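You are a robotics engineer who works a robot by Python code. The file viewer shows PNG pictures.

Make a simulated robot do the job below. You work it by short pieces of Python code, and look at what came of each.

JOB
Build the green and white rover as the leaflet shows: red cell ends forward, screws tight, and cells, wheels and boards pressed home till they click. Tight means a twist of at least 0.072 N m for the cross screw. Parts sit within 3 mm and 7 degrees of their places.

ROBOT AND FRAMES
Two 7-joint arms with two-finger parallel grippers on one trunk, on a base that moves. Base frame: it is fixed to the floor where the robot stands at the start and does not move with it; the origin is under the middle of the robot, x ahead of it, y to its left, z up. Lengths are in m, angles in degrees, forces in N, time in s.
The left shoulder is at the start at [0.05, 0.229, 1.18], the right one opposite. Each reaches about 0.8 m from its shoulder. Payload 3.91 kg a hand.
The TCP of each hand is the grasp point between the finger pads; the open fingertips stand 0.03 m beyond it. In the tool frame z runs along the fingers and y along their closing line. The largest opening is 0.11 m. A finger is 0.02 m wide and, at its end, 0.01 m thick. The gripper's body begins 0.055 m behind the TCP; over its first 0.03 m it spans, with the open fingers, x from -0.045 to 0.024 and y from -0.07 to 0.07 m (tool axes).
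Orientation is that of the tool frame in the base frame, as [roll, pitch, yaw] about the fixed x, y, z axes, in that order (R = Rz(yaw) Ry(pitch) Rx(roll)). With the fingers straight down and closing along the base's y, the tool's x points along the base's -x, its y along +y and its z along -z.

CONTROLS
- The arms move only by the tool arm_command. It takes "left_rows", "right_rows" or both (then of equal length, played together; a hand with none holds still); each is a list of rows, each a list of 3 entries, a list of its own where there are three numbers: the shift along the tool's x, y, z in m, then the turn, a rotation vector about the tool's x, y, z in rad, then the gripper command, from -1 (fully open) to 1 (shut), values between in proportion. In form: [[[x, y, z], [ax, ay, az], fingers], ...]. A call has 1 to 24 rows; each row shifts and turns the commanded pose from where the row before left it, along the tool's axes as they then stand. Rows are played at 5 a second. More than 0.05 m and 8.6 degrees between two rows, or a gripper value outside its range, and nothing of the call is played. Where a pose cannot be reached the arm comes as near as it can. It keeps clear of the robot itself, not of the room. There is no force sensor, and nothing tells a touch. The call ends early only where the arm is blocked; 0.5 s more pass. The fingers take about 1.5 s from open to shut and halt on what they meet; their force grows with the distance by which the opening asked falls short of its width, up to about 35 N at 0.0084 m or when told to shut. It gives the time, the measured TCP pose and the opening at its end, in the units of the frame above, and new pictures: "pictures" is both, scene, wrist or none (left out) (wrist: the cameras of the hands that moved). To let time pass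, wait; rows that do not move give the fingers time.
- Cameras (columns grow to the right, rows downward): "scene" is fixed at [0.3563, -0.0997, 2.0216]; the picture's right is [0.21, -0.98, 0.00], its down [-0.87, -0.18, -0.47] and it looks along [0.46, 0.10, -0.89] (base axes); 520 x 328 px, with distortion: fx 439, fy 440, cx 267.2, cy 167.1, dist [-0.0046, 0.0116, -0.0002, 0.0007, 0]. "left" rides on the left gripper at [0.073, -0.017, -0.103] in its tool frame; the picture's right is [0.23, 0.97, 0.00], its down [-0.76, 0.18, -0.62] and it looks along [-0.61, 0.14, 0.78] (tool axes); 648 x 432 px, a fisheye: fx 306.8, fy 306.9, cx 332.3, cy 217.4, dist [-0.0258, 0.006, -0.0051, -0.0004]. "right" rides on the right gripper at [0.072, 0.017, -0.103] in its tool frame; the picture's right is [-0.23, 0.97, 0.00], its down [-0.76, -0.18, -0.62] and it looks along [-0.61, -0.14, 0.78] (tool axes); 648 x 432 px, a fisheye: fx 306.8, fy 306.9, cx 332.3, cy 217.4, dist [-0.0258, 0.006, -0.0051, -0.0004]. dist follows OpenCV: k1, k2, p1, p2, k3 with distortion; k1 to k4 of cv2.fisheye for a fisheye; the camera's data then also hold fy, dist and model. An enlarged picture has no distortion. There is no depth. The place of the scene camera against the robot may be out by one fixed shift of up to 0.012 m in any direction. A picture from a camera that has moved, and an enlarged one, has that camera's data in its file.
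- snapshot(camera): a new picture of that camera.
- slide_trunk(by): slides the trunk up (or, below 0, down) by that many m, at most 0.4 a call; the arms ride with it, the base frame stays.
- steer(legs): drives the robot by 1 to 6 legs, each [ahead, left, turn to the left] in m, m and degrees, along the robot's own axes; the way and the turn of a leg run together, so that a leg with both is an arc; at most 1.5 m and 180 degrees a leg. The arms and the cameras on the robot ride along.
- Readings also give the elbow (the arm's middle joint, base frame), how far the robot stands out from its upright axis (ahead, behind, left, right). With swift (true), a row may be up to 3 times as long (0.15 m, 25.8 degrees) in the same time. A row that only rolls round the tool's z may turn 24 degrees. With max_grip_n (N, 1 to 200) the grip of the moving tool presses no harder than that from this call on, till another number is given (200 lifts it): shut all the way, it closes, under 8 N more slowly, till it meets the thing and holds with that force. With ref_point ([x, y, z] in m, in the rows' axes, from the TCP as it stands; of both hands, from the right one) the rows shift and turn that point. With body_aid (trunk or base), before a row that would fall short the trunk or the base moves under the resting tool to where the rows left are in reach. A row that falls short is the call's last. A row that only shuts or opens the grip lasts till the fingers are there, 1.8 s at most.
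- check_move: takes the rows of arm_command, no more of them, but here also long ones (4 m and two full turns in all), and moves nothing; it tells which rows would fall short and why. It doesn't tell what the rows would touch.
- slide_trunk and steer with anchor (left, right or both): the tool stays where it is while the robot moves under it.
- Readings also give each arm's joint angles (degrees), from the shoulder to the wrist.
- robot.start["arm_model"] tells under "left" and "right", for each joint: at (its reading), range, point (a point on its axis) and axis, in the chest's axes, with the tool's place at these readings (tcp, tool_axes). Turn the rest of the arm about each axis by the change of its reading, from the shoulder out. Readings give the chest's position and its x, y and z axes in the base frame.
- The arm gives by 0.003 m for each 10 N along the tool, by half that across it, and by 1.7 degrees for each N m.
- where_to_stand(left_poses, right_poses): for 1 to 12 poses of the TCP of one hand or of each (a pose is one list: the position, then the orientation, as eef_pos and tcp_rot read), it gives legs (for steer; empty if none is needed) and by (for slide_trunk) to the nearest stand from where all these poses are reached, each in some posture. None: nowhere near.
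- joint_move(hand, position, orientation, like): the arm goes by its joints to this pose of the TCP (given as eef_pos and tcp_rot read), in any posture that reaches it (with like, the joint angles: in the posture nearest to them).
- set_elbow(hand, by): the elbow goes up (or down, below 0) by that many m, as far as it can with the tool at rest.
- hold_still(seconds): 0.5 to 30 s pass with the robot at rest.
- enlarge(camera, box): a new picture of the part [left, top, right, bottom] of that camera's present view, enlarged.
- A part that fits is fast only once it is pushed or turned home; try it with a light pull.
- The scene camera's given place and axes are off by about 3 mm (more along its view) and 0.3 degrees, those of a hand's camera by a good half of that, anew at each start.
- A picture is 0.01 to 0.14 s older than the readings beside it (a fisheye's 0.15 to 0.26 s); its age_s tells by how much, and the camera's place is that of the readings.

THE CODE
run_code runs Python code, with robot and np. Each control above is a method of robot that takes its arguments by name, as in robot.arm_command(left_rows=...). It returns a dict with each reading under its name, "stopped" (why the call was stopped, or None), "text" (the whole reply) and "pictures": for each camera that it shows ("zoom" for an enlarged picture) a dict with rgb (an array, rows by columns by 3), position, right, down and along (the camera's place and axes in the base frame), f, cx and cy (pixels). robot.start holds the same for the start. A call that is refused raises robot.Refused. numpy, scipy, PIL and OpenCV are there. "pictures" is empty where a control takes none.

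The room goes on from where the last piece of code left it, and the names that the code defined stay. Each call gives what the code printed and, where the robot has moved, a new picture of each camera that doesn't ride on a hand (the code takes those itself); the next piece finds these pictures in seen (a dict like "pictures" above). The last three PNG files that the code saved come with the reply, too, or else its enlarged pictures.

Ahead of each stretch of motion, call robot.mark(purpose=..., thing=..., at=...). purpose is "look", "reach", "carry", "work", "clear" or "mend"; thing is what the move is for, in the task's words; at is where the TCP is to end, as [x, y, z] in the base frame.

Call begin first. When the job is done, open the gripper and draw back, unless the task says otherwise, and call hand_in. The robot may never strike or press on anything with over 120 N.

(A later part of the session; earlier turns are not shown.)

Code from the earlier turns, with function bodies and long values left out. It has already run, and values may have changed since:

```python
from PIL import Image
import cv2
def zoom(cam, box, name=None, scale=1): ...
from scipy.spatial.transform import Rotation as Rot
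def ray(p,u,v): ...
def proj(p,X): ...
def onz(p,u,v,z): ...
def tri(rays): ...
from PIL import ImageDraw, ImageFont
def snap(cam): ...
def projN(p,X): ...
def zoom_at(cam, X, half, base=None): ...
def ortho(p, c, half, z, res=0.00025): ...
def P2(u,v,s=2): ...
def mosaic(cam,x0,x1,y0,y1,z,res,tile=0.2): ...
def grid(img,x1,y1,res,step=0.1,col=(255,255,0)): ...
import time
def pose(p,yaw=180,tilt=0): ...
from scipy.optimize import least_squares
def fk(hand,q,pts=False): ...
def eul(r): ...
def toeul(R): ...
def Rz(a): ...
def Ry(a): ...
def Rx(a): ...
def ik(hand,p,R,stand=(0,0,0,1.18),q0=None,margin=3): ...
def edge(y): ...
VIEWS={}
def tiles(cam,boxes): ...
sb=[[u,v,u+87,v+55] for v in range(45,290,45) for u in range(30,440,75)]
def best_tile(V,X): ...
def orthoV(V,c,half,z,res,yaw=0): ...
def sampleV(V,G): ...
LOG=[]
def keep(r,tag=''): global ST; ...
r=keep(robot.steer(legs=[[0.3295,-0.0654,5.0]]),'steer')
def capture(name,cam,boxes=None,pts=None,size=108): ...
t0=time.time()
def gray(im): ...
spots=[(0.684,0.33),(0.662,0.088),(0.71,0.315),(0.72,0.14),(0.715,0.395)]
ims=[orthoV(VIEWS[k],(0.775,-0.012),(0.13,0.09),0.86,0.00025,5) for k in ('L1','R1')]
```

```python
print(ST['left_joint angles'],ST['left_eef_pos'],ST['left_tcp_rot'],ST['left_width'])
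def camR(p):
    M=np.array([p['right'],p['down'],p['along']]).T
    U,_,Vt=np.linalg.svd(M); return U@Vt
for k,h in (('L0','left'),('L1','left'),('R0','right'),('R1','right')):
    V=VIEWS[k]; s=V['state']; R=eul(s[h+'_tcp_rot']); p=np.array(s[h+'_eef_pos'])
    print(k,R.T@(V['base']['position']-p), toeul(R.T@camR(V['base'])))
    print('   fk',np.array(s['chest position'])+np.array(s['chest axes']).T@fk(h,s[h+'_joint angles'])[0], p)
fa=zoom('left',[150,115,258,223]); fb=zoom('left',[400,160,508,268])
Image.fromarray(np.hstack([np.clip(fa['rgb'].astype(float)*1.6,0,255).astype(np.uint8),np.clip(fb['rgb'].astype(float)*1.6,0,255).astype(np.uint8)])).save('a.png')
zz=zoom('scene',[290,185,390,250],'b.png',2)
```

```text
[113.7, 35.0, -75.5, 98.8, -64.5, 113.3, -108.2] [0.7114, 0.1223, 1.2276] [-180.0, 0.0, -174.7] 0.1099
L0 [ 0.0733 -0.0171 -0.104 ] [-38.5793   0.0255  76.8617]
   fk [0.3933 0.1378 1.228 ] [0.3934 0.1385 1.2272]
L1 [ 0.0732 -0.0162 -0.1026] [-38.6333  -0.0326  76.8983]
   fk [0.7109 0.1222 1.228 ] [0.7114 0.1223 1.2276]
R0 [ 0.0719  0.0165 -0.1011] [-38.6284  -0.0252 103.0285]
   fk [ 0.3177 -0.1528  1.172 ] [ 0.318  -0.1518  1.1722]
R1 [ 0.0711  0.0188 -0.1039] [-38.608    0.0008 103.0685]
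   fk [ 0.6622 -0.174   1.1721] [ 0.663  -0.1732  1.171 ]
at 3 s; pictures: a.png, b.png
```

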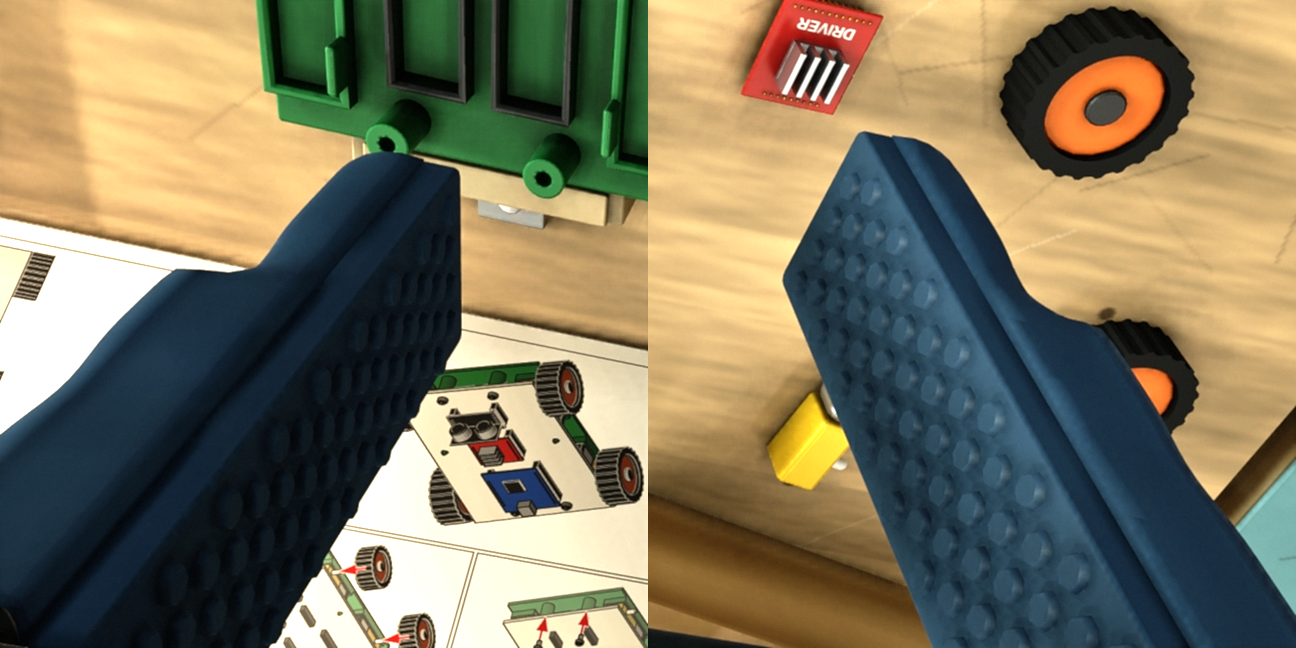

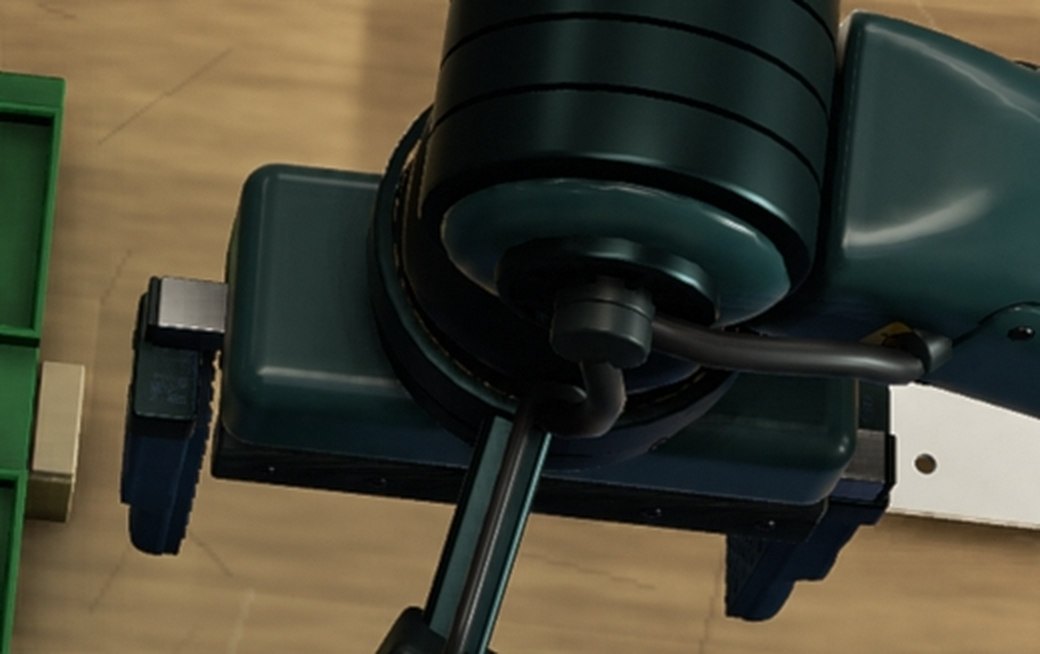

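```python
MOUNT={'left':dict(t=np.array([0.0732,-0.0168,-0.103]),R=eul([-38.6,0,76.9])),'right':dict(t=np.array([0.0718,0.0172,-0.103]),R=eul([-38.6,0,103.05]))}
def camray(p,u,v):
    o,d=ray(p,u,v); return camR(p).T@d
def tool_on_y(h,p,u,v,y):
    d=MOUNT[h]['R']@camray(p,u,v); o=MOUNT[h]['t']; return o+d*(y-o[1])/d[1]
FING={'left':[(camray(fa,459,169),(0.01,-0.055)),(camray(fa,461,340),(-0.01,-0.055)),(camray(fb,214,132),(0.01,0.055)),(camray(fb,135,279),(-0.01,0.055))]}
for p,u,v,y in ((fa,459,169,-.055),(fa,461,340,-.055),(fb,214,132,.055),(fb,135,279,.055)):
    print(tool_on_y('left',p,u,v,y))
fc=zoom('right',[160,155,268,263]); fd=zoom('right',[410,110,518,218])
Image.fromarray(np.hstack([np.clip(fc['rgb'].astype(float)*1.6,0,255).astype(np.uint8),np.clip(fd['rgb'].astype(float)*1.6,0,255).astype(np.uint8)])).save('a.png')
M=orthoV(VIEWS['L1'],(0.9,0.05),(0.3,0.65),0.845,0.0008)
grid(M,1.2,0.7,0.0008).save('b.png')
```

```text
[ 0.0115 -0.055   0.0262]
[-0.0076 -0.055   0.0264]
[0.0104 0.055  0.0284]
[-0.0087  0.055   0.0285]
at 3 s; pictures: a.png, b.png
```

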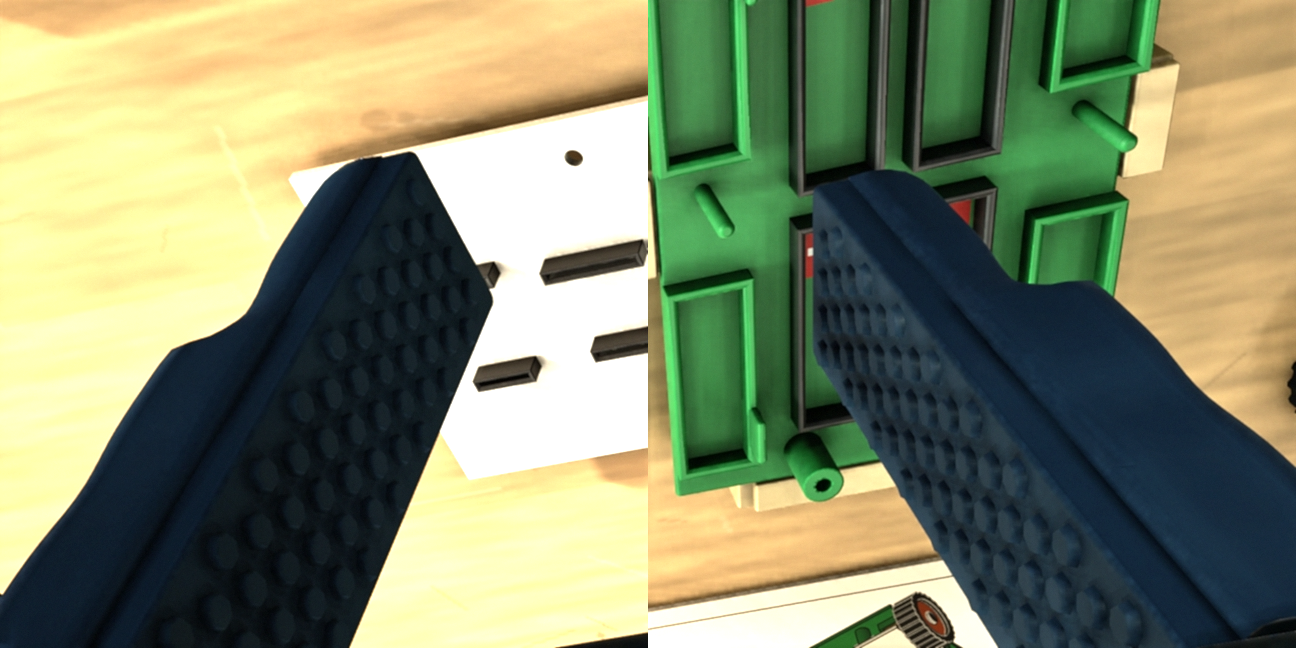

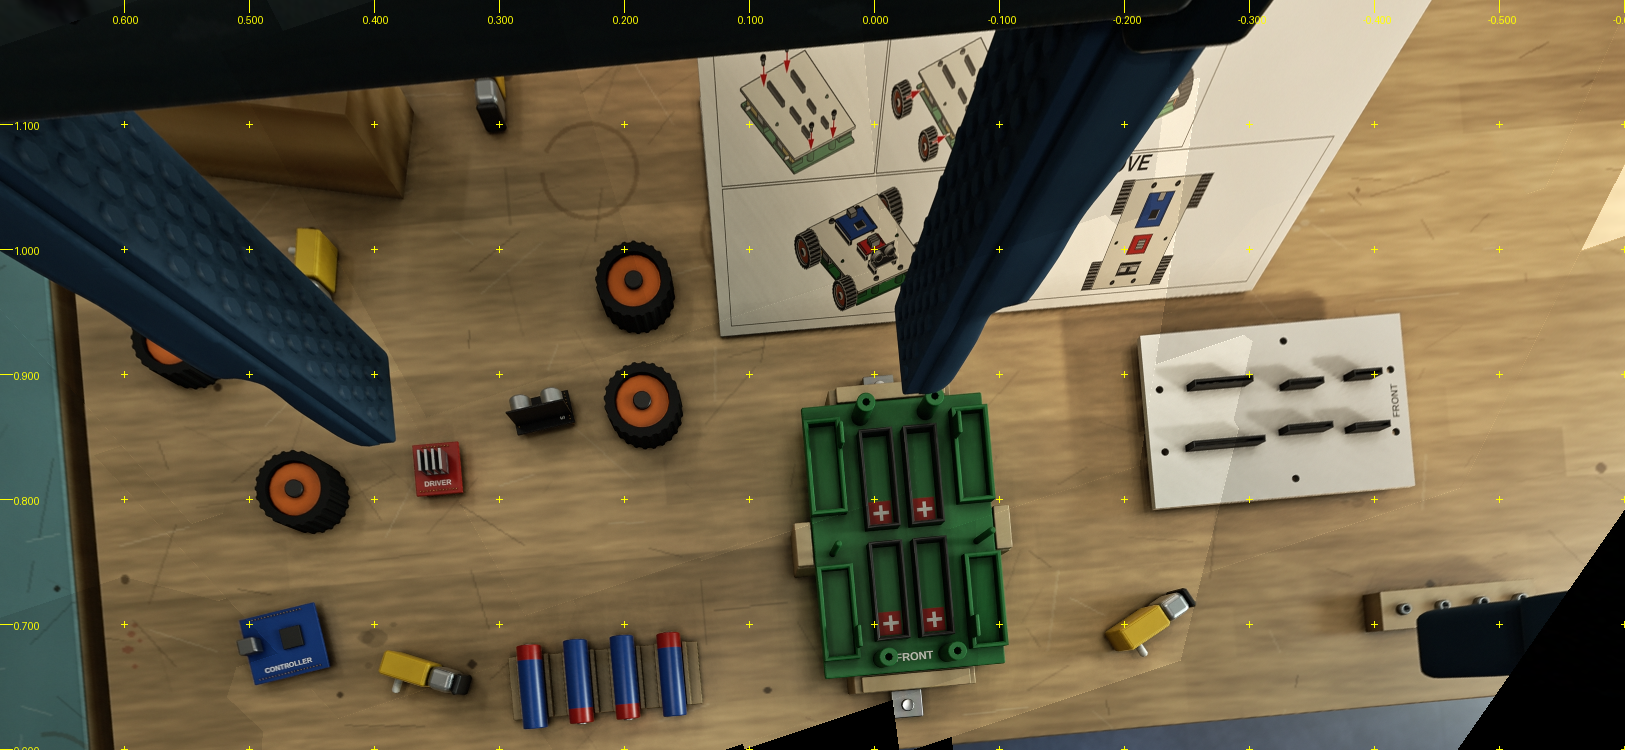

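```python
for p,u,v,y in ((fc,413,152,-.055),(fc,493,299,-.055),(fd,813-648,188,.055),(fd,815-648,357,.055)):
    print(tool_on_y('right',p,u,v,y))
FING['right']=[(camray(fc,413,152),(0.01,-0.055)),(camray(fc,493,299),(-0.01,-0.055)),(camray(fd,165,188),(0.01,0.055)),(camray(fd,167,357),(-0.01,0.055))]
def setpose(V,pos,R):
    if 'given' not in V: V['given']=(np.array(V['base']['position']),camR(V['base']))
    for p in [V['base']]+V['z']:
        p['position']=np.array(pos); p['right'],p['down'],p['along']=R[:,0].copy(),R[:,1].copy(),R[:,2].copy()
    V['pos']=np.array(pos); V['R']=R
for V in VIEWS.values():
    setpose(V,V['base']['position'],camR(V['base']))
setpose(VIEWS['S0'],VIEWS['S0']['pos']+np.array([-0.008,-0.002,0.0]),VIEWS['S0']['R'])
def feat(im,res):
    g=np.log(im.astype(np.float32)@np.array([.3,.5,.2],np.float32)+8)
    return cv2.GaussianBlur(g,(0,0),max(0.7,0.00025/res))-cv2.GaussianBlur(g,(0,0),0.004/res)
LM={}
RES=0.0002
def patch(V,X,half,res=RES): return orthoV(V,X,half,X[2],res)
def peak(S):
    _,mx,_,(j,i)=cv2.minMaxLoc(S)
    if not(0<i<S.shape[0]-1 and 0<j<S.shape[1]-1): return -1,i,j
    di=0.5*(S[i-1,j]-S[i+1,j])/(S[i-1,j]-2*mx+S[i+1,j]); dj=0.5*(S[i,j-1]-S[i,j+1])/(S[i,j-1]-2*mx+S[i,j+1])
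    return mx,i+di,j+dj
def recenter(V,X,half,search=0.003):
    X=np.array(X,float)
    for _ in range(3):
        m=int(search/RES); B=feat(patch(V,X,half+m*RES),RES); T=B[m:-m,m:-m][::-1,::-1].copy()
        sc,i,j=peak(cv2.matchTemplate(B,T,cv2.TM_CCOEFF_NORMED))
        X[0]-=(i-m)*RES/2; X[1]-=(j-m)*RES/2
    return X,sc
def addlm(name,vn,X,half,table=False,sym=False):
    V=VIEWS[vn]; X=np.array(X,float)
    if sym: X,sc=recenter(V,X,half)
    d=V['R'].T@(X-V['pos'])
    LM[name]=dict(X=X,half=half,table=table,ref=vn,obs={vn:(d/np.linalg.norm(d),1.0)},live=True)
def template(name):
    L=LM[name]; V=VIEWS[L['ref']]; d=V['R']@L['obs'][L['ref']][0]
    X=V['pos']+d*(L['X'][2]-V['pos'][2])/d[2]
    m=15
    return feat(patch(V,X,L['half']+m*RES),RES)[m:-m,m:-m]
def observe(vn,names=None,search=0.005,thr=0.7):
    V=VIEWS[vn]; got={}
    for n in (names or [k for k in LM if LM[k]['live']]):
        L=LM[n]
        if L['ref']==vn: continue
        L['obs'].pop(vn,None)
        ok=False
        for p in V['z']:
            uv=projN(p,L['X']); H,W=p['rgb'].shape[:2]
            if 10<uv[0]<W-10 and 10<uv[1]<H-10 and (L['X']-V['pos'])@V['R'][:,2]>0: ok=True
        if not ok: continue
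        m=int(search/RES); B=feat(patch(V,L['X'],L['half']+m*RES),RES)
        sc,i,j=peak(cv2.matchTemplate(B,template(n),cv2.TM_CCOEFF_NORMED))
        if sc>thr:
            Y=L['X']+np.array([-(i-m)*RES,-(j-m)*RES,0]); d=V['R'].T@(Y-V['pos'])
            L['obs'][vn]=(d/np.linalg.norm(d),sc); got[n]=(round(sc,2),np.round((Y-L['X'])[:2]*1000,1).tolist())
    return got
def from_map(r,c,z,vn='L1'):  # pixel of the L1 map -> point at height z
    Y=np.array([1.2-(r+.5)*0.0008,0.7-(c+.5)*0.0008,0.845]); o=VIEWS[vn]['pos']
    return o+(Y-o)*(z-o[2])/(Y[2]-o[2])
zt=0.845
for n,(r_,c_,h,sym) in dict(k1=(690,767,0.008,True),k2=(663,472,0.005,True),k3=(694,340,0.006,True),k4=(579,125,0.008,True),k5=(468,1601,0.008,True),ring=(170,590,0.045,False),sc1=(615,490,0.015,False),sc2=(590,730,0.018,False)).items():
    addlm(n,'L1',from_map(r_,c_,zt),h,True,sym)
for n,(r_,c_) in dict(xFL=(623,891),xFR=(619,934),xRL=(512,881),xRR=(508,924)).items(): addlm(n,'L1',from_map(r_,c_,0.872),0.007,False,True)
for n,(r_,c_) in dict(pFL=(657,889),pFR=(651,957),pRL=(402,866)).items(): addlm(n,'L1',from_map(r_,c_,0.895),0.005,False,True)
addlm('front','L1',from_map(656,918,0.872),0.007)
for n,(r_,c_) in dict(d1=(389,1159),d2=(451,1165),d3=(341,1283),d4=(478,1295),d5=(369,1390),d6=(431,1396)).items(): addlm(n,'L1',from_map(r_,c_,0.85),0.005,False,True)
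for n,(r_,c_) in dict(w1=(400,642),w2=(280,633),w3=(488,294)).items(): addlm(n,'L1',from_map(r_,c_,0.868),0.009,False,True)
addlm('ctl','L1',from_map(665,288,0.853),0.008); addlm('drv','L1',from_map(483,437,0.853),0.007)
addlm('bolt','L1',from_map(704,907,0.852),0.007,False,True)
for vn in ('L0','R0','R1','S0'): print(vn,observe(vn,search=0.012,thr=0.65))
```

```text
[ 0.0093 -0.055   0.0296]
[-0.0099 -0.055   0.03  ]
[0.0118 0.055  0.0259]
[-0.0066  0.055   0.0248]
L0 {'k1': (1.0, [1.0, 0.6]), 'k2': (0.82, [1.5, -0.1]), 'k3': (0.71, [-3.3, -4.6]), 'k5': (1.0, [1.1, -0.4]), 'sc1': (0.97, [0.9, 0.6]), 'sc2': (0.96, [0.9, 0.4]), 'pFL': (0.98, [9.4, -0.0]), 'pFR': (0.77, [9.5, -0.1]), 'front': (0.98, [9.5, -0.1]), 'd6': (0.93, [9.6, -0.2])}
R0 {'k2': (0.9, [-2.6, 0.7]), 'k3': (0.99, [-3.2, 0.0]), 'pRL': (0.75, [0.9, -4.2]), 'w3': (0.86, [-7.3, -1.5]), 'ctl': (0.84, [-1.2, 1.7]), 'drv': (0.89, [-1.6, 3.0])}
R1 {'k1': (1.0, [0.1, 3.9]), 'k2': (0.97, [-1.2, 3.5]), 'k3': (0.99, [-1.6, 3.3]), 'k5': (1.0, [4.4, 1.2]), 'sc1': (0.98, [-1.0, 4.1]), 'sc2': (0.69, [-0.0, 4.1]), 'xFL': (0.94, [2.4, 11.8]), 'xFR': (0.93, [2.5, 11.6]), 'pFL': (0.98, [2.0, 11.6]), 'pFR': (0.98, [2.4, 11.4]), 'front': (0.98, [2.2, 11.5]), 'd1': (0.98, [4.8, 11.2]), 'd2': (0.98, [4.4, 11.0]), 'd3': (0.97, [5.8, 10.3]), 'd4': (0.97, [5.0, 10.0]), 'w1': (0.86, [-0.5, 3.3]), 'w3': (0.81, [-2.0, 2.1]), 'ctl': (0.83, [-1.4, 5.4]), 'drv': (0.95, [-0.7, 6.4])}
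S0 {'k1': (1.0, [2.8, -1.0]), 'k2': (0.98, [3.0, -1.2]), 'k3': (1.0, [2.9, -1.4]), 'k4': (0.99, [3.2, -1.8]), 'k5': (0.99, [3.8, -4.8]), 'ring': (0.96, [4.5, -0.9]), 'sc1': (0.98, [3.2, -1.0]), 'sc2': (0.96, [2.9, -1.3]), 'xFL': (0.96, [4.9, 2.7]), 'xFR': (0.95, [4.9, 3.1]), 'xRL': (0.94, [4.1, 2.5]), 'xRR': (0.93, [4.0, 2.9]), 'pFL': (0.98, [5.0, 2.6]), 'pFR': (0.99, [5.0, 3.2]), 'pRL': (0.99, [2.8, 2.1]), 'front': (0.98, [5.3, 3.0]), 'd1': (0.98, [2.9, 5.2]), 'd2': (0.97, [3.5, 5.4]), 'd3': (0.97, [2.6, 6.2]), 'd4': (0.97, [3.7, 6.6]), 'd5': (0.9, [3.3, 6.9]), 'd6': (0.9, [3.7, 7.2]), 'w1': (0.98, [3.6, -1.2]), 'w2': (0.97, [4.2, -1.1]), 'w3': (0.96, [3.1, -0.5]), 'ctl': (0.96, [3.8, -2.0]), 'drv': (0.98, [3.2, -1.3])}
at 3 s; pictures: none, as the robot has not moved
```

```python
from scipy.sparse import lil_matrix
CAL=dict(left=np.zeros(6),right=np.zeros(6),zt=0.845,tip=np.array([0.0095,0.0555,0.0295]))
def rv(v): return Rot.from_rotvec(v).as_matrix()
def view_tcp(V):
    # TCP pose as read (mean of the TCP reading and of the camera's reading)
    h=V['cam']; s=V['state']; gp,gR=V['given']
    R1=eul(s[h+'_tcp_rot']); R2=gR@MOUNT[h]['R'].T
    R=R1@rv(0.5*Rot.from_matrix(R1.T@R2).as_rotvec())
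    p=0.5*(np.array(s[h+'_eef_pos'])+gp-R@MOUNT[h]['t'])
    return p,R
def mount(h,c=None):
    c=CAL[h] if c is None else c
    return MOUNT[h]['t']+c[:3], MOUNT[h]['R']@rv(c[3:])
def BA(verbose=True,use=None):
    vns=[v for v in VIEWS if (use is None or v in use) and sum(v in L['obs'] for L in LM.values())>0]
    lns=[n for n in LM if sum(v in vns for v in LM[n]['obs'])>=2]
    nv=len(vns); x0=np.r_[CAL['left'],CAL['right'],CAL['zt'],CAL['tip'],np.concatenate([VIEWS[v].get('dn',np.zeros(6)) for v in vns]),np.concatenate([LM[n]['X'] for n in lns])]
    O=[(vns.index(v),lns.index(n),LM[n]['obs'][v][0]) for n in lns for v in LM[n]['obs'] if v in vns]
    iv=np.array([o[0] for o in O]); il=np.array([o[1] for o in O]); D=np.array([o[2] for o in O])
    tab=np.array([LM[n]['table'] for n in lns])
    base=[VIEWS[v]['given'] if VIEWS[v]['cam']=='scene' else view_tcp(VIEWS[v]) for v in vns]
    sig=np.array([[.008]*3+[.005]*3 if VIEWS[v]['cam']=='scene' else [.0005]*3+[.0007]*3 for v in vns])
    def poses(x):
        P=[];Rs=[]
        for k,v in enumerate(vns):
            dn=x[16+6*k:22+6*k]; h=VIEWS[v]['cam']; p,R=base[k]; p=p+dn[:3]; R=rv(dn[3:])@R
            if h!='scene':
                t,Rm=mount(h,x[0:6] if h=='left' else x[6:12]); p=p+R@t; R=R@Rm
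            P.append(p);Rs.append(R)
        return np.array(P),np.array(Rs)
    def f(x):
        P,Rs=poses(x); X=x[16+6*nv:].reshape(-1,3)
        d=np.einsum('nji,nj->ni',Rs[iv],X[il]-P[iv]); dist=np.linalg.norm(d,axis=1,keepdims=True)
        e=(d/dist-D)*dist/np.hypot(0.0001,0.0002*dist)
        en=np.linalg.norm(e,axis=1,keepdims=True); e=e/np.sqrt(1+(en/3)**2)**0.5
        out=[e.ravel(),(X[tab,2]-x[12])/0.0001,x[:12]/np.array([.0015]*3+[.003]*3+[.0015]*3+[.003]*3),(x[16:16+6*nv].reshape(-1,6)/sig).ravel(),(x[13:16]-np.array([0.0097,0.0555,0.0297]))/np.array([.0005,.0007,.0007])]
        for h,c in (('left',x[0:6]),('right',x[6:12])):
            t,Rm=mount(h,c)
            for dd,(a,b) in FING[h]:
                Y=np.array([np.sign(a)*x[13],np.sign(b)*x[14],x[15]]); out.append(np.cross(Rm@dd,Y-t)/0.0003)
        return np.concatenate(out)
    s=least_squares(f,x0,x_scale=0.001,method='lm')
    x=s.x; CAL['left']=x[:6];CAL['right']=x[6:12];CAL['zt']=x[12];CAL['tip']=x[13:16]
    P,Rs=poses(x)
    for k,v in enumerate(vns):
        V=VIEWS[v]; V['dn']=x[16+6*k:22+6*k]; setpose(V,P[k],Rs[k])
    for k,n in enumerate(lns): LM[n]['X']=x[16+6*nv+3*k:19+6*nv+3*k].copy()
    X=x[16+6*nv:].reshape(-1,3); d=np.einsum('nji,nj->ni',Rs[iv],X[il]-P[iv]); err=np.linalg.norm(np.cross(d,D),axis=1)*1000
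    cov=np.linalg.inv(s.jac.T@s.jac); sd=np.sqrt(np.diag(cov))
    if verbose:
        for h,i in (('left',0),('right',6)): print(h,'mm',x[i:i+3]*1000,'deg',np.degrees(x[i+3:i+6]),'sd',sd[i:i+3]*1000)
        print('zt %.4f +-%.4f'%(x[12],sd[12]),'tip',x[13:16],'rms mm %.2f'%np.sqrt(np.mean(err**2)))
        if verbose>1:
            for k,v in enumerate(vns): print(' ',v,np.round(VIEWS[v]['dn'][:3]*1000,2),np.round(np.degrees(VIEWS[v]['dn'][3:]),3),int((iv==k).sum()))
        print('worst',[(vns[iv[k]],lns[il[k]],round(err[k],2)) for k in np.argsort(-err)[:5]])
    return [(vns[iv[k]],lns[il[k]],err[k]) for k in range(len(err))]
for v,n in (('L0','k3'),('R0','pRL'),('R1','sc2')): LM[n]['obs'].pop(v)
BA(2)
for vn in ('L0','R0','R1','S0'): observe(vn,search=0.003,thr=0.8)
BA(2)
for n in LM: print(n,LM[n]['X'],list(LM[n]['obs']))
```

```text
left mm [-0.3414  0.487   0.6112] deg [-0.0748 -0.0704 -0.0478] sd [0.5243 0.2455 0.8591]
right mm [-0.1208 -0.5456  0.2113] deg [-0.0416 -0.1207  0.2674] sd [0.5234 0.2449 0.863 ]
zt 0.8472 +-0.0012 tip [0.0096 0.0555 0.0295] rms mm 0.09
  L0 [ 0.14 -0.2   0.12] [0.028 0.002 0.007] 9
  R0 [ 0.27 -0.02  0.21] [ 0.006 -0.026 -0.017] 5
  S0 [-4.4  -1.94 -4.82] [0.119 0.175 0.05 ] 27
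  L1 [-0.19  0.75  0.02] [-0.031 -0.009 -0.003] 27
  R1 [-0.2  -0.52 -0.33] [-0.005  0.022  0.   ] 18
worst [('L0', 'k2', np.float64(0.4)), ('L1', 'k2', np.float64(0.21)), ('L0', 'sc1', np.float64(0.18)), ('S0', 'ctl', np.float64(0.18)), ('S0', 'k2', np.float64(0.18))]
left mm [-0.3406  0.4845  0.6054] deg [-0.0745 -0.0697 -0.0456] sd [0.5248 0.2456 0.8592]
right mm [-0.1244 -0.5499  0.2264] deg [-0.043  -0.1196  0.2671] sd [0.5235 0.2458 0.8633]
zt 0.8471 +-0.0012 tip [0.0096 0.0555 0.0295] rms mm 0.10
  L0 [ 0.12 -0.2   0.11] [0.028 0.001 0.007] 8
  R0 [ 0.29 -0.01  0.19] [ 0.006 -0.026 -0.014] 5
  S0 [-4.31 -2.01 -4.71] [0.123 0.181 0.049] 27
  L1 [-0.18  0.75  0.04] [-0.031 -0.009 -0.003] 27
  R1 [-0.22 -0.53 -0.33] [-0.005  0.022 -0.002] 18
worst [('L0', 'k2', np.float64(0.51)), ('S0', 'k2', np.float64(0.19)), ('S0', 'ctl', np.float64(0.19)), ('R1', 'k2', np.float64(0.18)), ('L1', 'k5', np.float64(0.18))]
k1 [0.6485 0.0864 0.8471] ['L1', 'L0', 'R1', 'S0']
k2 [0.6693 0.3213 0.8471] ['L1', 'L0', 'R0', 'R1', 'S0']
k3 [0.6449 0.4263 0.8471] ['L1', 'R0', 'R1', 'S0']
k4 [0.7365 0.5971 0.8471] ['L1', 'S0']
k5 [ 0.8263 -0.5788  0.8471] ['L1', 'L0', 'R1', 'S0']
ring [1.0627 0.2274 0.8471] ['L1', 'S0']
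sc1 [0.7081 0.307  0.8471] ['L1', 'L0', 'R1', 'S0']
sc2 [0.728  0.1159 0.8471] ['L1', 'L0', 'S0']
xFL [ 0.6969 -0.0029  0.8861] ['L1', 'R1', 'S0']
xFR [ 0.6998 -0.0348  0.8861] ['L1', 'R1', 'S0']
xRL [0.7776 0.0043 0.8863] ['L1', 'S0']
xRR [ 0.7805 -0.0276  0.886 ] ['L1', 'S0']
pFL [0.6707 0.0037 0.9079] ['L1', 'L0', 'R1', 'S0']
pFR [ 0.675  -0.0441  0.9081] ['L1', 'R1', 'S0']
pRL [0.8483 0.0194 0.9079] ['L1', 'S0']
front [ 0.6726 -0.023   0.8859] ['L1', 'L0', 'R1', 'S0']
d1 [ 0.8788 -0.214   0.865 ] ['L1', 'R1', 'S0']
d2 [ 0.831  -0.2182  0.865 ] ['L1', 'R1', 'S0']
d3 [ 0.9163 -0.3092  0.8651] ['L1', 'R1', 'S0']
d4 [ 0.8107 -0.3184  0.8652] ['L1', 'R1', 'S0']
d5 [ 0.8947 -0.3919  0.8649] ['L1', 'S0']
d6 [ 0.8468 -0.3961  0.865 ] ['L1', 'L0', 'S0']
w1 [0.8691 0.1826 0.8676] ['L1', 'R1', 'S0']
w2 [0.961  0.1891 0.8675] ['L1', 'S0']
w3 [0.8019 0.4475 0.8673] ['L1', 'R0', 'R1', 'S0']
ctl [0.6677 0.4594 0.8577] ['L1', 'R0', 'R1', 'S0']
drv [0.8094 0.3437 0.8576] ['L1', 'R0', 'R1', 'S0']
bolt [ 0.6361 -0.0238  0.852 ] ['L1']
at 3 s; pictures: none, as the robot has not moved
```

```python
try: FONT=ImageFont.load_default(size=14)
except Exception: FONT=None
def chassis():
    loc={'pFL':(-0.089,0.024),'pFR':(-0.089,-0.024),'pRL':(0.089,0.024)}
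    A=np.array([loc[k] for k in loc]); B=np.array([LM[k]['X'][:2] for k in loc])
    a=A-A.mean(0); b=B-B.mean(0); th=np.arctan2((a[:,0]*b[:,1]-a[:,1]*b[:,0]).sum(),(a*b).sum())
    R=Rz(np.degrees(th)); c=np.r_[B.mean(0),0]-R@np.r_[A.mean(0),0]
    c[2]=np.mean([LM[k]['X'][2] for k in('xFL','xFR','front')])
    return c,np.degrees(th)
CC,CY=chassis(); print(CC,CY)
def ch(u,v,w=0): return CC+Rz(CY)@np.array([u,v,w])
def toch(X): return Rz(CY).T@(np.array(X)-CC)
def ruled(V,O,R,ur,vr,res,step=0.005,gain=1.0,w=0.0,label=None,lines=False):
    # plane picture: up = first axis of R, left = second; labels in mm
    us=ur[1]-(np.arange(int(round((ur[1]-ur[0])/res)))+.5)*res; vs=vr[1]-(np.arange(int(round((vr[1]-vr[0])/res)))+.5)*res
    G=O+us[:,None,None]*R[:,0]+vs[None,:,None]*R[:,1]+w*R[:,2]
    img=sampleV(V,G); img=np.clip(255*(img/255.)**(1/gain),0,255).astype(np.uint8)
    im=Image.fromarray(img); d=ImageDraw.Draw(im,'RGBA')
    U=np.arange(np.ceil(ur[0]/step-1e-6),np.floor(ur[1]/step+1e-6)+1)*step; Vv=np.arange(np.ceil(vr[0]/step-1e-6),np.floor(vr[1]/step+1e-6)+1)*step
    for u in U:
        r=(ur[1]-u)/res-.5; d.text((1,r-8),'%g'%round(u*1000,1),fill=(255,255,0),font=FONT)
        for v in Vv:
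            c=(vr[1]-v)/res-.5; d.line([(c-2,r),(c+2,r)],fill=(255,255,0,200)); d.line([(c,r-2),(c,r+2)],fill=(255,255,0,200))
    for v in Vv: d.text(((vr[1]-v)/res-9,1),'%g'%round(v*1000,1),fill=(255,255,0),font=FONT)
    if label: d.text((30,im.height-18),label,fill=(0,255,255),font=FONT)
    return np.array(im)
def save(ims,name='a.png',vertical=False):
    if not isinstance(ims,list): ims=[ims]
    if vertical:
        W=max(i.shape[1] for i in ims); im=np.vstack([np.pad(i,((0,4),(0,W-i.shape[1]),(0,0))) for i in ims])
    else:
        H=max(i.shape[0] for i in ims); im=np.hstack([np.pad(i,((0,H-i.shape[0]),(0,4),(0,0))) for i in ims])
    Image.fromarray(im).save(name)
save([ruled(VIEWS[k],CC,Rz(CY),(-0.105,0.01),(-0.002,0.072),0.00015,0.01,1.5,0.008,k) for k in('L1','R1','L0')])
for k in ('xFL','xFR','xRL','xRR','pFL','pFR','pRL'): print(k,toch(LM[k]['X']))
save([ruled(VIEWS[k],np.array([0.654,0.218,0.859]),Rz(5),(-0.04,0.04),(-0.08,0.08),0.00015,0.01,1.2,0,k) for k in('L1','R1')],'b.png',True)
```

```text
[ 0.7616 -0.0124  0.886 ] 5.038323284360275
xFL [-0.0636  0.0151  0.0001]
xFR [-0.0636 -0.0169  0.0001]
xRL [0.0174 0.0152 0.0002]
xRR [ 0.0175 -0.0169 -0.    ]
pFL [-0.0891  0.024   0.0219]
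pFR [-0.0891 -0.024   0.0221]
pRL [0.0892 0.024  0.0218]
at 3 s; pictures: a.png, b.png
```

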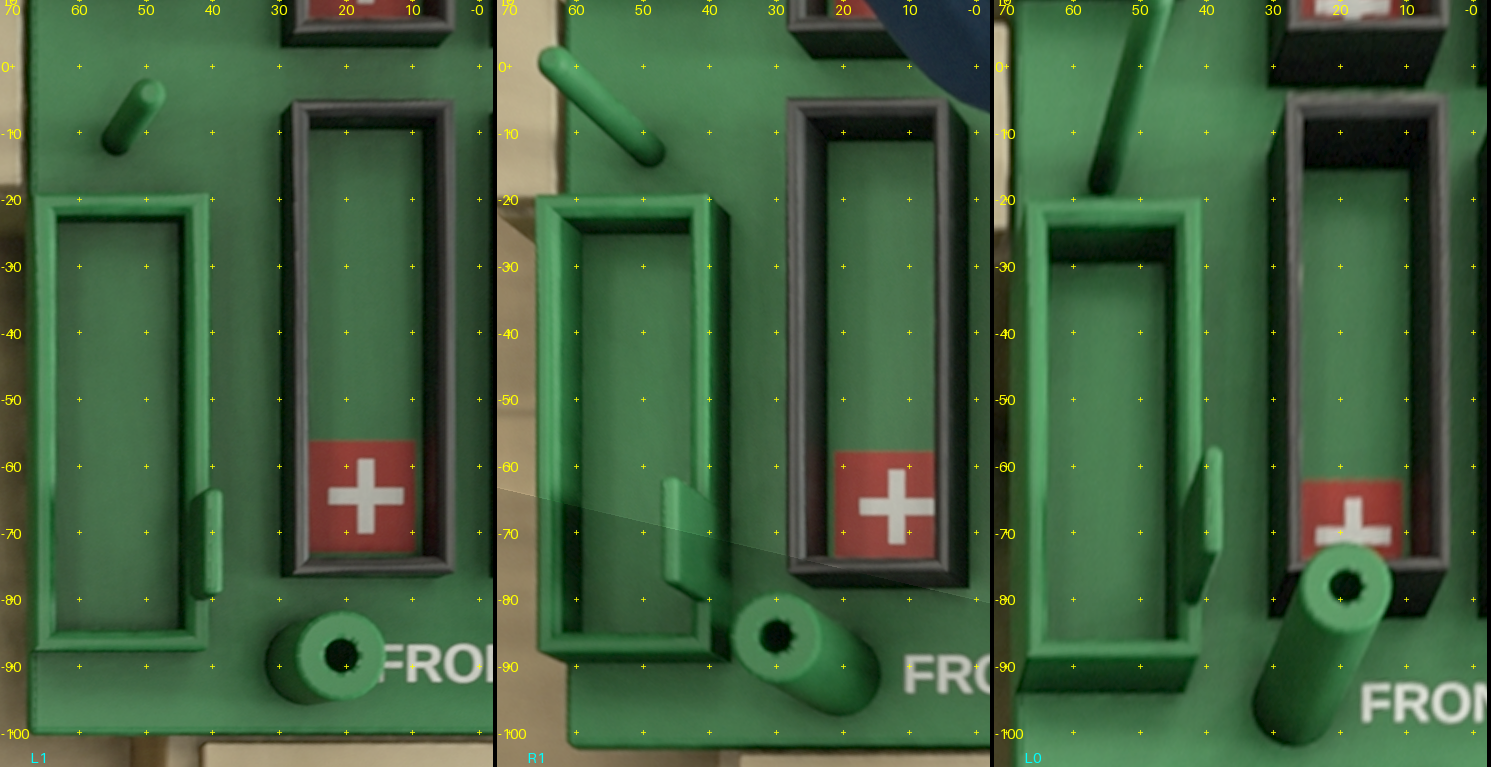

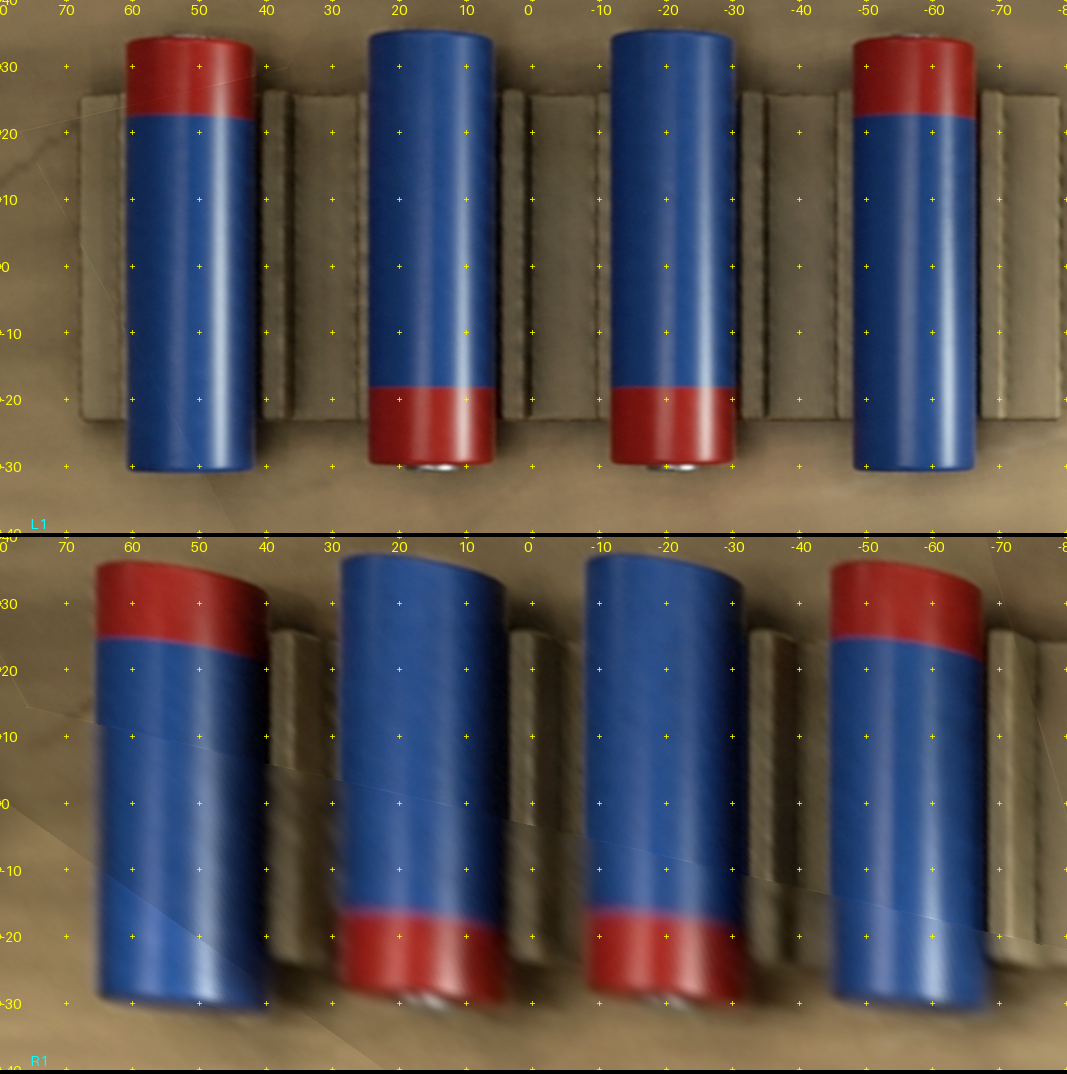

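```python
from scipy.spatial.transform import Slerp
R0=np.diag([-1.,1,-1])
def ori(psi,tilt=0,lean=0):
    # psi: turn about vertical (0: camera toward the robot); tilt>0: fingers lean toward the camera's side (camera rides on top)
    return Rz(psi)@Rx(lean)@Ry(tilt)@R0
def g_of(w): return float(np.clip(1-2*w/0.11,-1,1))
def tcp_from_view(V):
    t,Rm=mount(V['cam']); R=V['R']@Rm.T; return V['pos']-R@t,R
CMD={h:list(tcp_from_view(VIEWS[k])) for h,k in(('left','L1'),('right','R1'))}
GRIP={'left':-1.0,'right':-1.0}
def ang(A,B): return np.degrees(Rot.from_matrix(A.T@B).magnitude())
def dense(h,wps,blend=0.04):
    # wps: (p,R,g) with None = as before; returns dense p,R,g along a corner-rounded path
    P=[np.array(CMD[h][0])];Rs=[CMD[h][1]];G=[GRIP[h]]
    for w in wps:
        w=tuple(w)+(None,)*(3-len(w))
        P.append(P[-1] if w[0] is None else np.array(w[0],float)); Rs.append(Rs[-1] if w[1] is None else w[1]); G.append(G[-1] if w[2] is None else w[2])
    P=np.array(P); n=len(P)-1; sl=Slerp(np.arange(n+1),Rot.from_matrix(np.array(Rs)))
    L=np.maximum(np.linalg.norm(np.diff(P,axis=0),axis=1),1e-6)
    s=np.linspace(0,n,200*n+1); pos=np.stack([np.interp(s,np.arange(n+1),P[:,k]) for k in range(3)],1)
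    bl=blend if np.iterable(blend) else [blend]*(n-1)
    for i in range(1,n):
        a=min(0.5,bl[i-1]/L[i-1]); b=min(0.5,bl[i-1]/L[i])
        if a<=0 or b<=0: continue
        m=(s>=i-a)&(s<=i+b); t=np.where(s[m]<i,0.5*(s[m]-(i-a))/a,0.5+0.5*(s[m]-i)/b)[:,None]
        A=P[i]+(P[i-1]-P[i])*a; B=P[i]+(P[i+1]-P[i])*b
        pos[m]=(1-t)**2*A+2*t*(1-t)*P[i]+t**2*B
    return pos,sl(s),np.interp(s,np.arange(n+1),G)
def timing(pos,rots,v,w,v_end=None,end_len=0.02,v_start=None,start_len=0.02):
    ds=np.linalg.norm(np.diff(pos,axis=0),axis=1); da=np.degrees((rots[:-1].inv()*rots[1:]).magnitude())
    S=np.r_[0,np.cumsum(ds)]; vv=np.full(len(ds),float(v))
    if v_end: vv=np.minimum(vv,v_end+np.maximum(0,(S[-1]-S[1:])-end_len)*2.5)
    if v_start: vv=np.minimum(vv,v_start+np.maximum(0,S[:-1]-start_len)*2.5)
    return np.r_[0,np.cumsum(np.maximum(ds/vv,da/w)+1e-9)]
def plan(h,wps,v=0.22,w=41,blend=0.04,n=None,**kw):
    pos,rots,G=dense(h,wps,blend); T=timing(pos,rots,v,w,**kw)
    need=max(1,int(np.ceil(T[-1]/0.2-1e-6)))
    if need>=3: need+=1
    N=max(need,n or 0)
    wt=np.ones(N)
    if N>=4: wt[0]=wt[-1]=0.5
    tt=np.cumsum(wt)/wt.sum()*T[-1]; idx=np.interp(tt,T,np.arange(len(T)))
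    sl=Slerp(np.arange(len(T)),rots); Rm=sl(np.clip(idx,0,len(T)-1)).as_matrix()
    return [(np.array([np.interp(i,np.arange(len(T)),pos[:,k]) for k in range(3)]),Rm[j],float(np.interp(i,np.arange(len(T)),G))) for j,i in enumerate(idx)]
def to_rows(start,poses):
    p,R=start; rows=[]
    for q,S,g in poses:
        rows.append([[float(x) for x in R.T@(q-p)],[float(x) for x in Rot.from_matrix(R.T@S).as_rotvec()],float(np.clip(g,-1,1))]); p,R=q,S
    return rows
def reading(h): return np.array(ST[h+'_eef_pos']),eul(ST[h+'_tcp_rot'])
def report(hs=('left','right')):
    for h in hs:
        p,R=reading(h)
        print(h,'t',ST['t'],'pos',p,'err mm',np.round((p-CMD[h][0])*1000,1),'rot err',np.round(np.degrees(Rot.from_matrix(R@CMD[h][1].T).as_rotvec()),2),'w',ST[h+'_width'],'q',ST[h+'_joint angles'])
class Stop(Exception): pass
def play(left=None,right=None,quiet=False,**kw):
    D={h:list(P) for h,P in(('left',left),('right',right)) if P}
    N=max(len(P) for P in D.values())
    for h in D: D[h]+= [D[h][-1]]*(N-len(D[h]))
    k=int(np.ceil(N/24)); cuts=[int(round(i*N/k)) for i in range(k+1)]
    for a,b in zip(cuts[:-1],cuts[1:]):
        args={h+'_rows':to_rows(CMD[h],D[h][a:b]) for h in D}
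        r=keep(robot.arm_command(pictures='none',**args,**kw),'arm')
        for h in D: CMD[h]=[D[h][b-1][0].copy(),D[h][b-1][1].copy()]; GRIP[h]=D[h][b-1][2]
        ST['cmd']={h:(CMD[h][0].copy(),CMD[h][1].copy()) for h in CMD}
        if r['stopped']:
            print(r['text']); report(D); raise Stop(r['stopped'])
    if not quiet: report(D)
    return r
def check(left=None,right=None):
    D={h:list(P) for h,P in(('left',left),('right',right)) if P}
    N=max(len(P) for P in D.values())
    for h in D: D[h]+= [D[h][-1]]*(N-len(D[h]))
    idx=sorted(set(np.round(np.linspace(0,N-1,min(N,24))).astype(int)))
    r=robot.check_move(**{h+'_rows':to_rows(CMD[h],[D[h][i] for i in idx]) for h in D}); return r
TIP=0.0297
CELL=[np.array([0.654,0.218,0.8605])+Rz(5)@np.array([0.002,v,0]) for v in (0.0508,0.0147,-0.0214,-0.0575)]
print(CELL)
hov=CELL[2]+[0,0,0.065]
pl_=plan('left',[(hov+[0,0,0.08],ori(5),g_of(0.023)),(hov,)],v_end=0.08)
pr_=plan('right',[([0.675,-0.27,1.04],ori(-20),g_of(0.035))],n=len(pl_))
print(len(pl_),len(pr_)); r=check(pl_,pr_); print(r['text']); print(r.keys())
```

```text
[array([0.6516, 0.2688, 0.8605]), array([0.6547, 0.2328, 0.8605]), array([0.6579, 0.1969, 0.8605]), array([0.661 , 0.1609, 0.8605])]
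10 10
every row is in reach
dict_keys(['stopped', 'text', 'every row is in reach', 'pictures'])
at 3 s; pictures: scene
```

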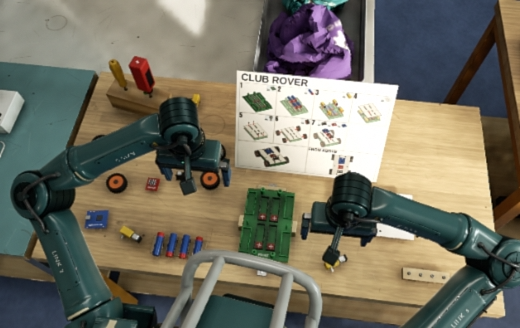

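```python
robot.mark(purpose='reach',thing='cell',at=hov.tolist())
r=play(pl_,pr_)
print(r['text'])
def shot(h,name=None):
    p=snap(h)
    if name: Image.fromarray(p['rgb']).resize((972,648),Image.LANCZOS).save(name)
    return p
save([shot('left')['rgb'],shot('right')['rgb']])
```

```text
left t 5.0 pos [0.6582 0.1976 0.9255] err mm [0.3 0.7 0. ] rot err [-0.08 -0.21  0.1 ] w 0.0234 q [89.1, 59.3, -103.1, 128.0, -99.2, 79.3, -110.5]
right t 5.0 pos [ 0.6749 -0.2703  1.0414] err mm [-0.1 -0.3  1.4] rot err [-0.22 -0.03  0.1 ] w 0.0354 q [96.3, 69.3, -85.4, 133.8, -81.1, 96.2, -89.8]
t: 5.0
left_eef_pos: [0.6582, 0.1976, 0.9255]
left_tcp_rot: [-179.9, 0.2, -174.9]
left_width: 0.0234
left_joint angles: [89.1, 59.3, -103.1, 128.0, -99.2, 79.3, -110.5]
left_elbow: [0.5119, 0.4526, 1.1732]
right_eef_pos: [0.6749, -0.2703, 1.0414]
right_tcp_rot: [-179.8, 0.1, 160.1]
right_width: 0.0354
right_joint angles: [96.3, 69.3, -85.4, 133.8, -81.1, 96.2, -89.8]
right_elbow: [0.5571, -0.5462, 1.197]
left joints allow a turn about the tool's z of: [60.0, -280.0]
right joints allow a turn about the tool's z of: [260.0, -80.0]
trunk travel left (down, up): [-0.4, 0.103]
robot x, y, heading: [0.3331, -0.0505, 5.1]
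stands out: [0.392, 0.295, 0.548, 0.572]
chest position: [0.3323, -0.0511, 1.1814]
chest axes: [[0.9958, 0.0915, 0.0], [-0.0915, 0.9958, -0.0001], [0.0, 0.0001, 1.0]]
at 5 s; pictures: scene, a.png
```

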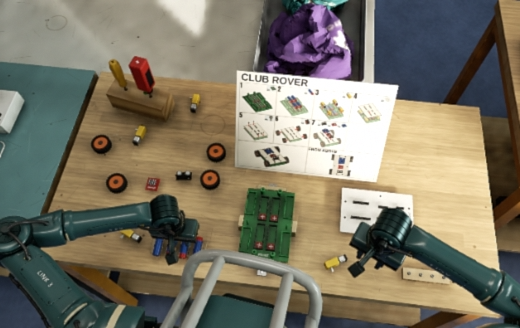

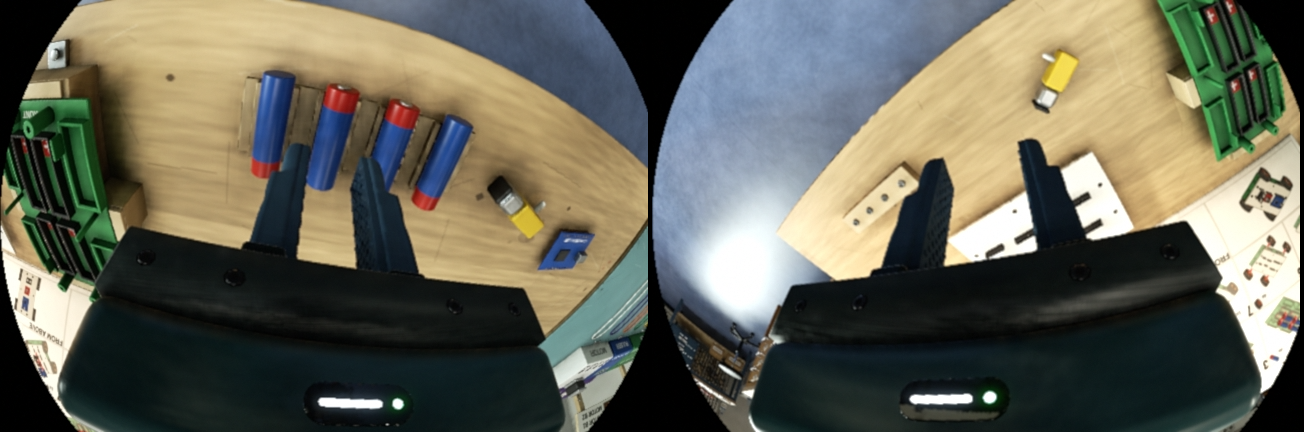

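```python
def occluded(h,uv):
    u,v=uv
    edge=(226+(u-130)*0.165) if h=='left' else (226+(535-u)*0.165)
    return v>edge-4 and (95<u<545 if h=='left' else 120<u<570)
def look(name,h,pts=(),lms=None,maxt=6,size=108,obs=True):
    base=snap(h); V=dict(cam=h,base=base,z=[],state=dict(ST))
    setpose(V,base['position'],camR(base))
    p,R=view_tcp(V); t,Rm=mount(h); pos=p+R@t; Rc=R@Rm; setpose(V,pos,Rc)
    H,W=base['rgb'].shape[:2]; boxes=[]
    def box(uv):
        u=int(np.clip(uv[0]-size/2,0,W-size)); v=int(np.clip(uv[1]-size/2,0,H-size)); return [u,v,u+size,v+size]
    for X in pts: boxes.append(box(projN(base,np.array(X,float))))
    cand={}
    for n in (lms if lms is not None else [k for k in LM if LM[k]['live']]):
        X=LM[n]['X']; uv=projN(base,X); d=X-pos; dist=np.linalg.norm(d)
        if 8<uv[0]<W-8 and 8<uv[1]<H-8 and np.hypot(uv[0]-base['cx'],uv[1]-base['cy'])<300 and not occluded(h,uv) and dist<0.5 and -d[2]/dist>0.35: cand[n]=(uv,dist)
    def inside(b,uv): return b[0]+8<uv[0]<b[2]-8 and b[1]+8<uv[1]<b[3]-8
    left=[n for n in cand if not any(inside(b,cand[n][0]) for b in boxes)]
    while left and len(boxes)<maxt+len(pts):
        best=None
        for n in left:
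            near=[m for m in left if np.abs(cand[m][0]-cand[n][0]).max()<size-24]
            for c in (cand[n][0],0.5*(np.min([cand[m][0] for m in near],0)+np.max([cand[m][0] for m in near],0))):
                b=box(c); cov=[m for m in left if inside(b,cand[m][0])]; sc=sum(1/cand[m][1] for m in cov)
                if best is None or sc>best[0]: best=(sc,b,cov)
        if not best[2]: break
        boxes.append(best[1]); left=[m for m in left if m not in best[2]]
    for b in boxes:
        try: V['z']+=tiles(h,[b])
        except robot.Refused as e: print('refused',b,e)
    setpose(V,pos,Rc); VIEWS[name]=V
    if obs:
        got=observe(name,list(cand),search=0.004,thr=0.75); print(name,'seen',got)
    return V
def pnp(name,verbose=True):
    V=VIEWS[name]; h=V['cam']; p0,R0_=view_tcp(V); t,Rm=mount(h)
    ns=[n for n in LM if name in LM[n]['obs'] and len(LM[n]['obs'])>=3]
    if ns:
        X=np.array([LM[n]['X'] for n in ns]); D=np.array([LM[n]['obs'][name][0] for n in ns])
    def f(dn):
        R=rv(dn[3:])@R0_; pos=p0+dn[:3]+R@t; out=[dn/np.array([.0005]*3+[.0007]*3)]
        if ns:
            d=(X-pos)@(R@Rm); dist=np.linalg.norm(d,axis=1,keepdims=True); e=(d/dist-D)*dist/np.hypot(0.0001,0.0002*dist)
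            en=np.linalg.norm(e,axis=1,keepdims=True); out.append((e/np.sqrt(1+(en/2)**2)**0.7).ravel())
        return np.concatenate(out)
    s=least_squares(f,np.zeros(6),x_scale=0.001); dn=s.x; V['dn']=dn
    R=rv(dn[3:])@R0_; setpose(V,p0+dn[:3]+R@t,R@Rm)
    err=np.linalg.norm(np.cross((X-V['pos'])@V['R'],D),axis=1)*1000 if ns else []
    if verbose: print(name,'n',len(ns),'dn',np.round(dn[:3]*1000,2),np.round(np.degrees(dn[3:]),2),'err',dict(zip(ns,np.round(err,2).tolist())))
    return bias(name,verbose)
def bias(name,verbose=True):
    V=VIEWS[name]; h=V['cam']; p,R=tcp_from_view(V); cp,cR=V['state']['cmd'][h]
    b=p-cp; dR=R@cR.T
    if verbose: print(name,'tcp',p,'bias mm',np.round(b*1000,2),'deg',np.round(np.degrees(Rot.from_matrix(dR).as_rotvec()),2))
    return b,dR
look('L2','left',[CELL[2]-[0.015,0,0],CELL[0]],maxt=4); look('R2','right',[[0.705,-0.205,0.86],[0.72,-0.44,0.87]],maxt=4)
BA(2); bias('L2'); bias('R2')
save([ruled(VIEWS['L2'],np.array([0.654,0.218,0.8605]),Rz(5),(-0.04,0.04),(-0.08,0.08),0.00015,0.01,1.2,0,'L2')],'b.png',True)
```

```text
L2 seen {'k1': (1.0, [0.2, -0.9]), 'k2': (0.97, [0.4, 0.7]), 'k3': (1.0, [0.1, 0.8]), 'k4': (0.99, [0.4, 0.9]), 'sc2': (0.96, [0.8, -0.9]), 'ctl': (0.86, [0.2, 1.0])}
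R2 seen {'d1': (0.97, [1.5, 1.0]), 'd2': (0.96, [1.0, 1.0]), 'd4': (0.96, [0.8, 0.4]), 'd6': (0.94, [1.5, -0.3])}
left mm [-0.2342  0.3695  0.5719] deg [-0.1136 -0.0481 -0.0426] sd [0.4853 0.228  0.8301]
right mm [-0.1351 -0.5747  0.294 ] deg [-0.0524 -0.1043  0.2816] sd [0.4887 0.2315 0.8214]
zt 0.8484 +-0.0010 tip [0.0096 0.0555 0.0295] rms mm 0.10
  L0 [ 0.31 -0.42  0.2 ] [ 0.014 -0.01   0.006] 8
  R0 [0.48 0.1  0.4 ] [ 0.015 -0.041 -0.017] 5
  S0 [-4.23 -2.03 -5.95] [0.137 0.162 0.058] 27
  L1 [-0.44  0.64  0.31] [-0.051  0.003 -0.008] 27
  R1 [-0.39 -0.17  0.07] [-0.01   0.015  0.008] 18
  L2 [ 0.09  0.09 -0.24] [ 0.035 -0.001  0.007] 6
  R2 [-0.02 -0.23 -0.72] [ 0.007  0.02  -0.008] 4
worst [('L0', 'k2', np.float64(0.54)), ('S0', 'ctl', np.float64(0.22)), ('R1', 'k2', np.float64(0.22)), ('L0', 'k5', np.float64(0.21)), ('L0', 'sc1', np.float64(0.17))]
L2 tcp [0.6584 0.1976 0.9251] bias mm [ 0.58  0.7  -0.43] deg [-0.06 -0.2   0.06]
R2 tcp [ 0.6751 -0.27    1.0399] bias mm [ 0.1   0.02 -0.06] deg [-0.2   0.05 -0.02]
at 5 s; pictures: b.png
```

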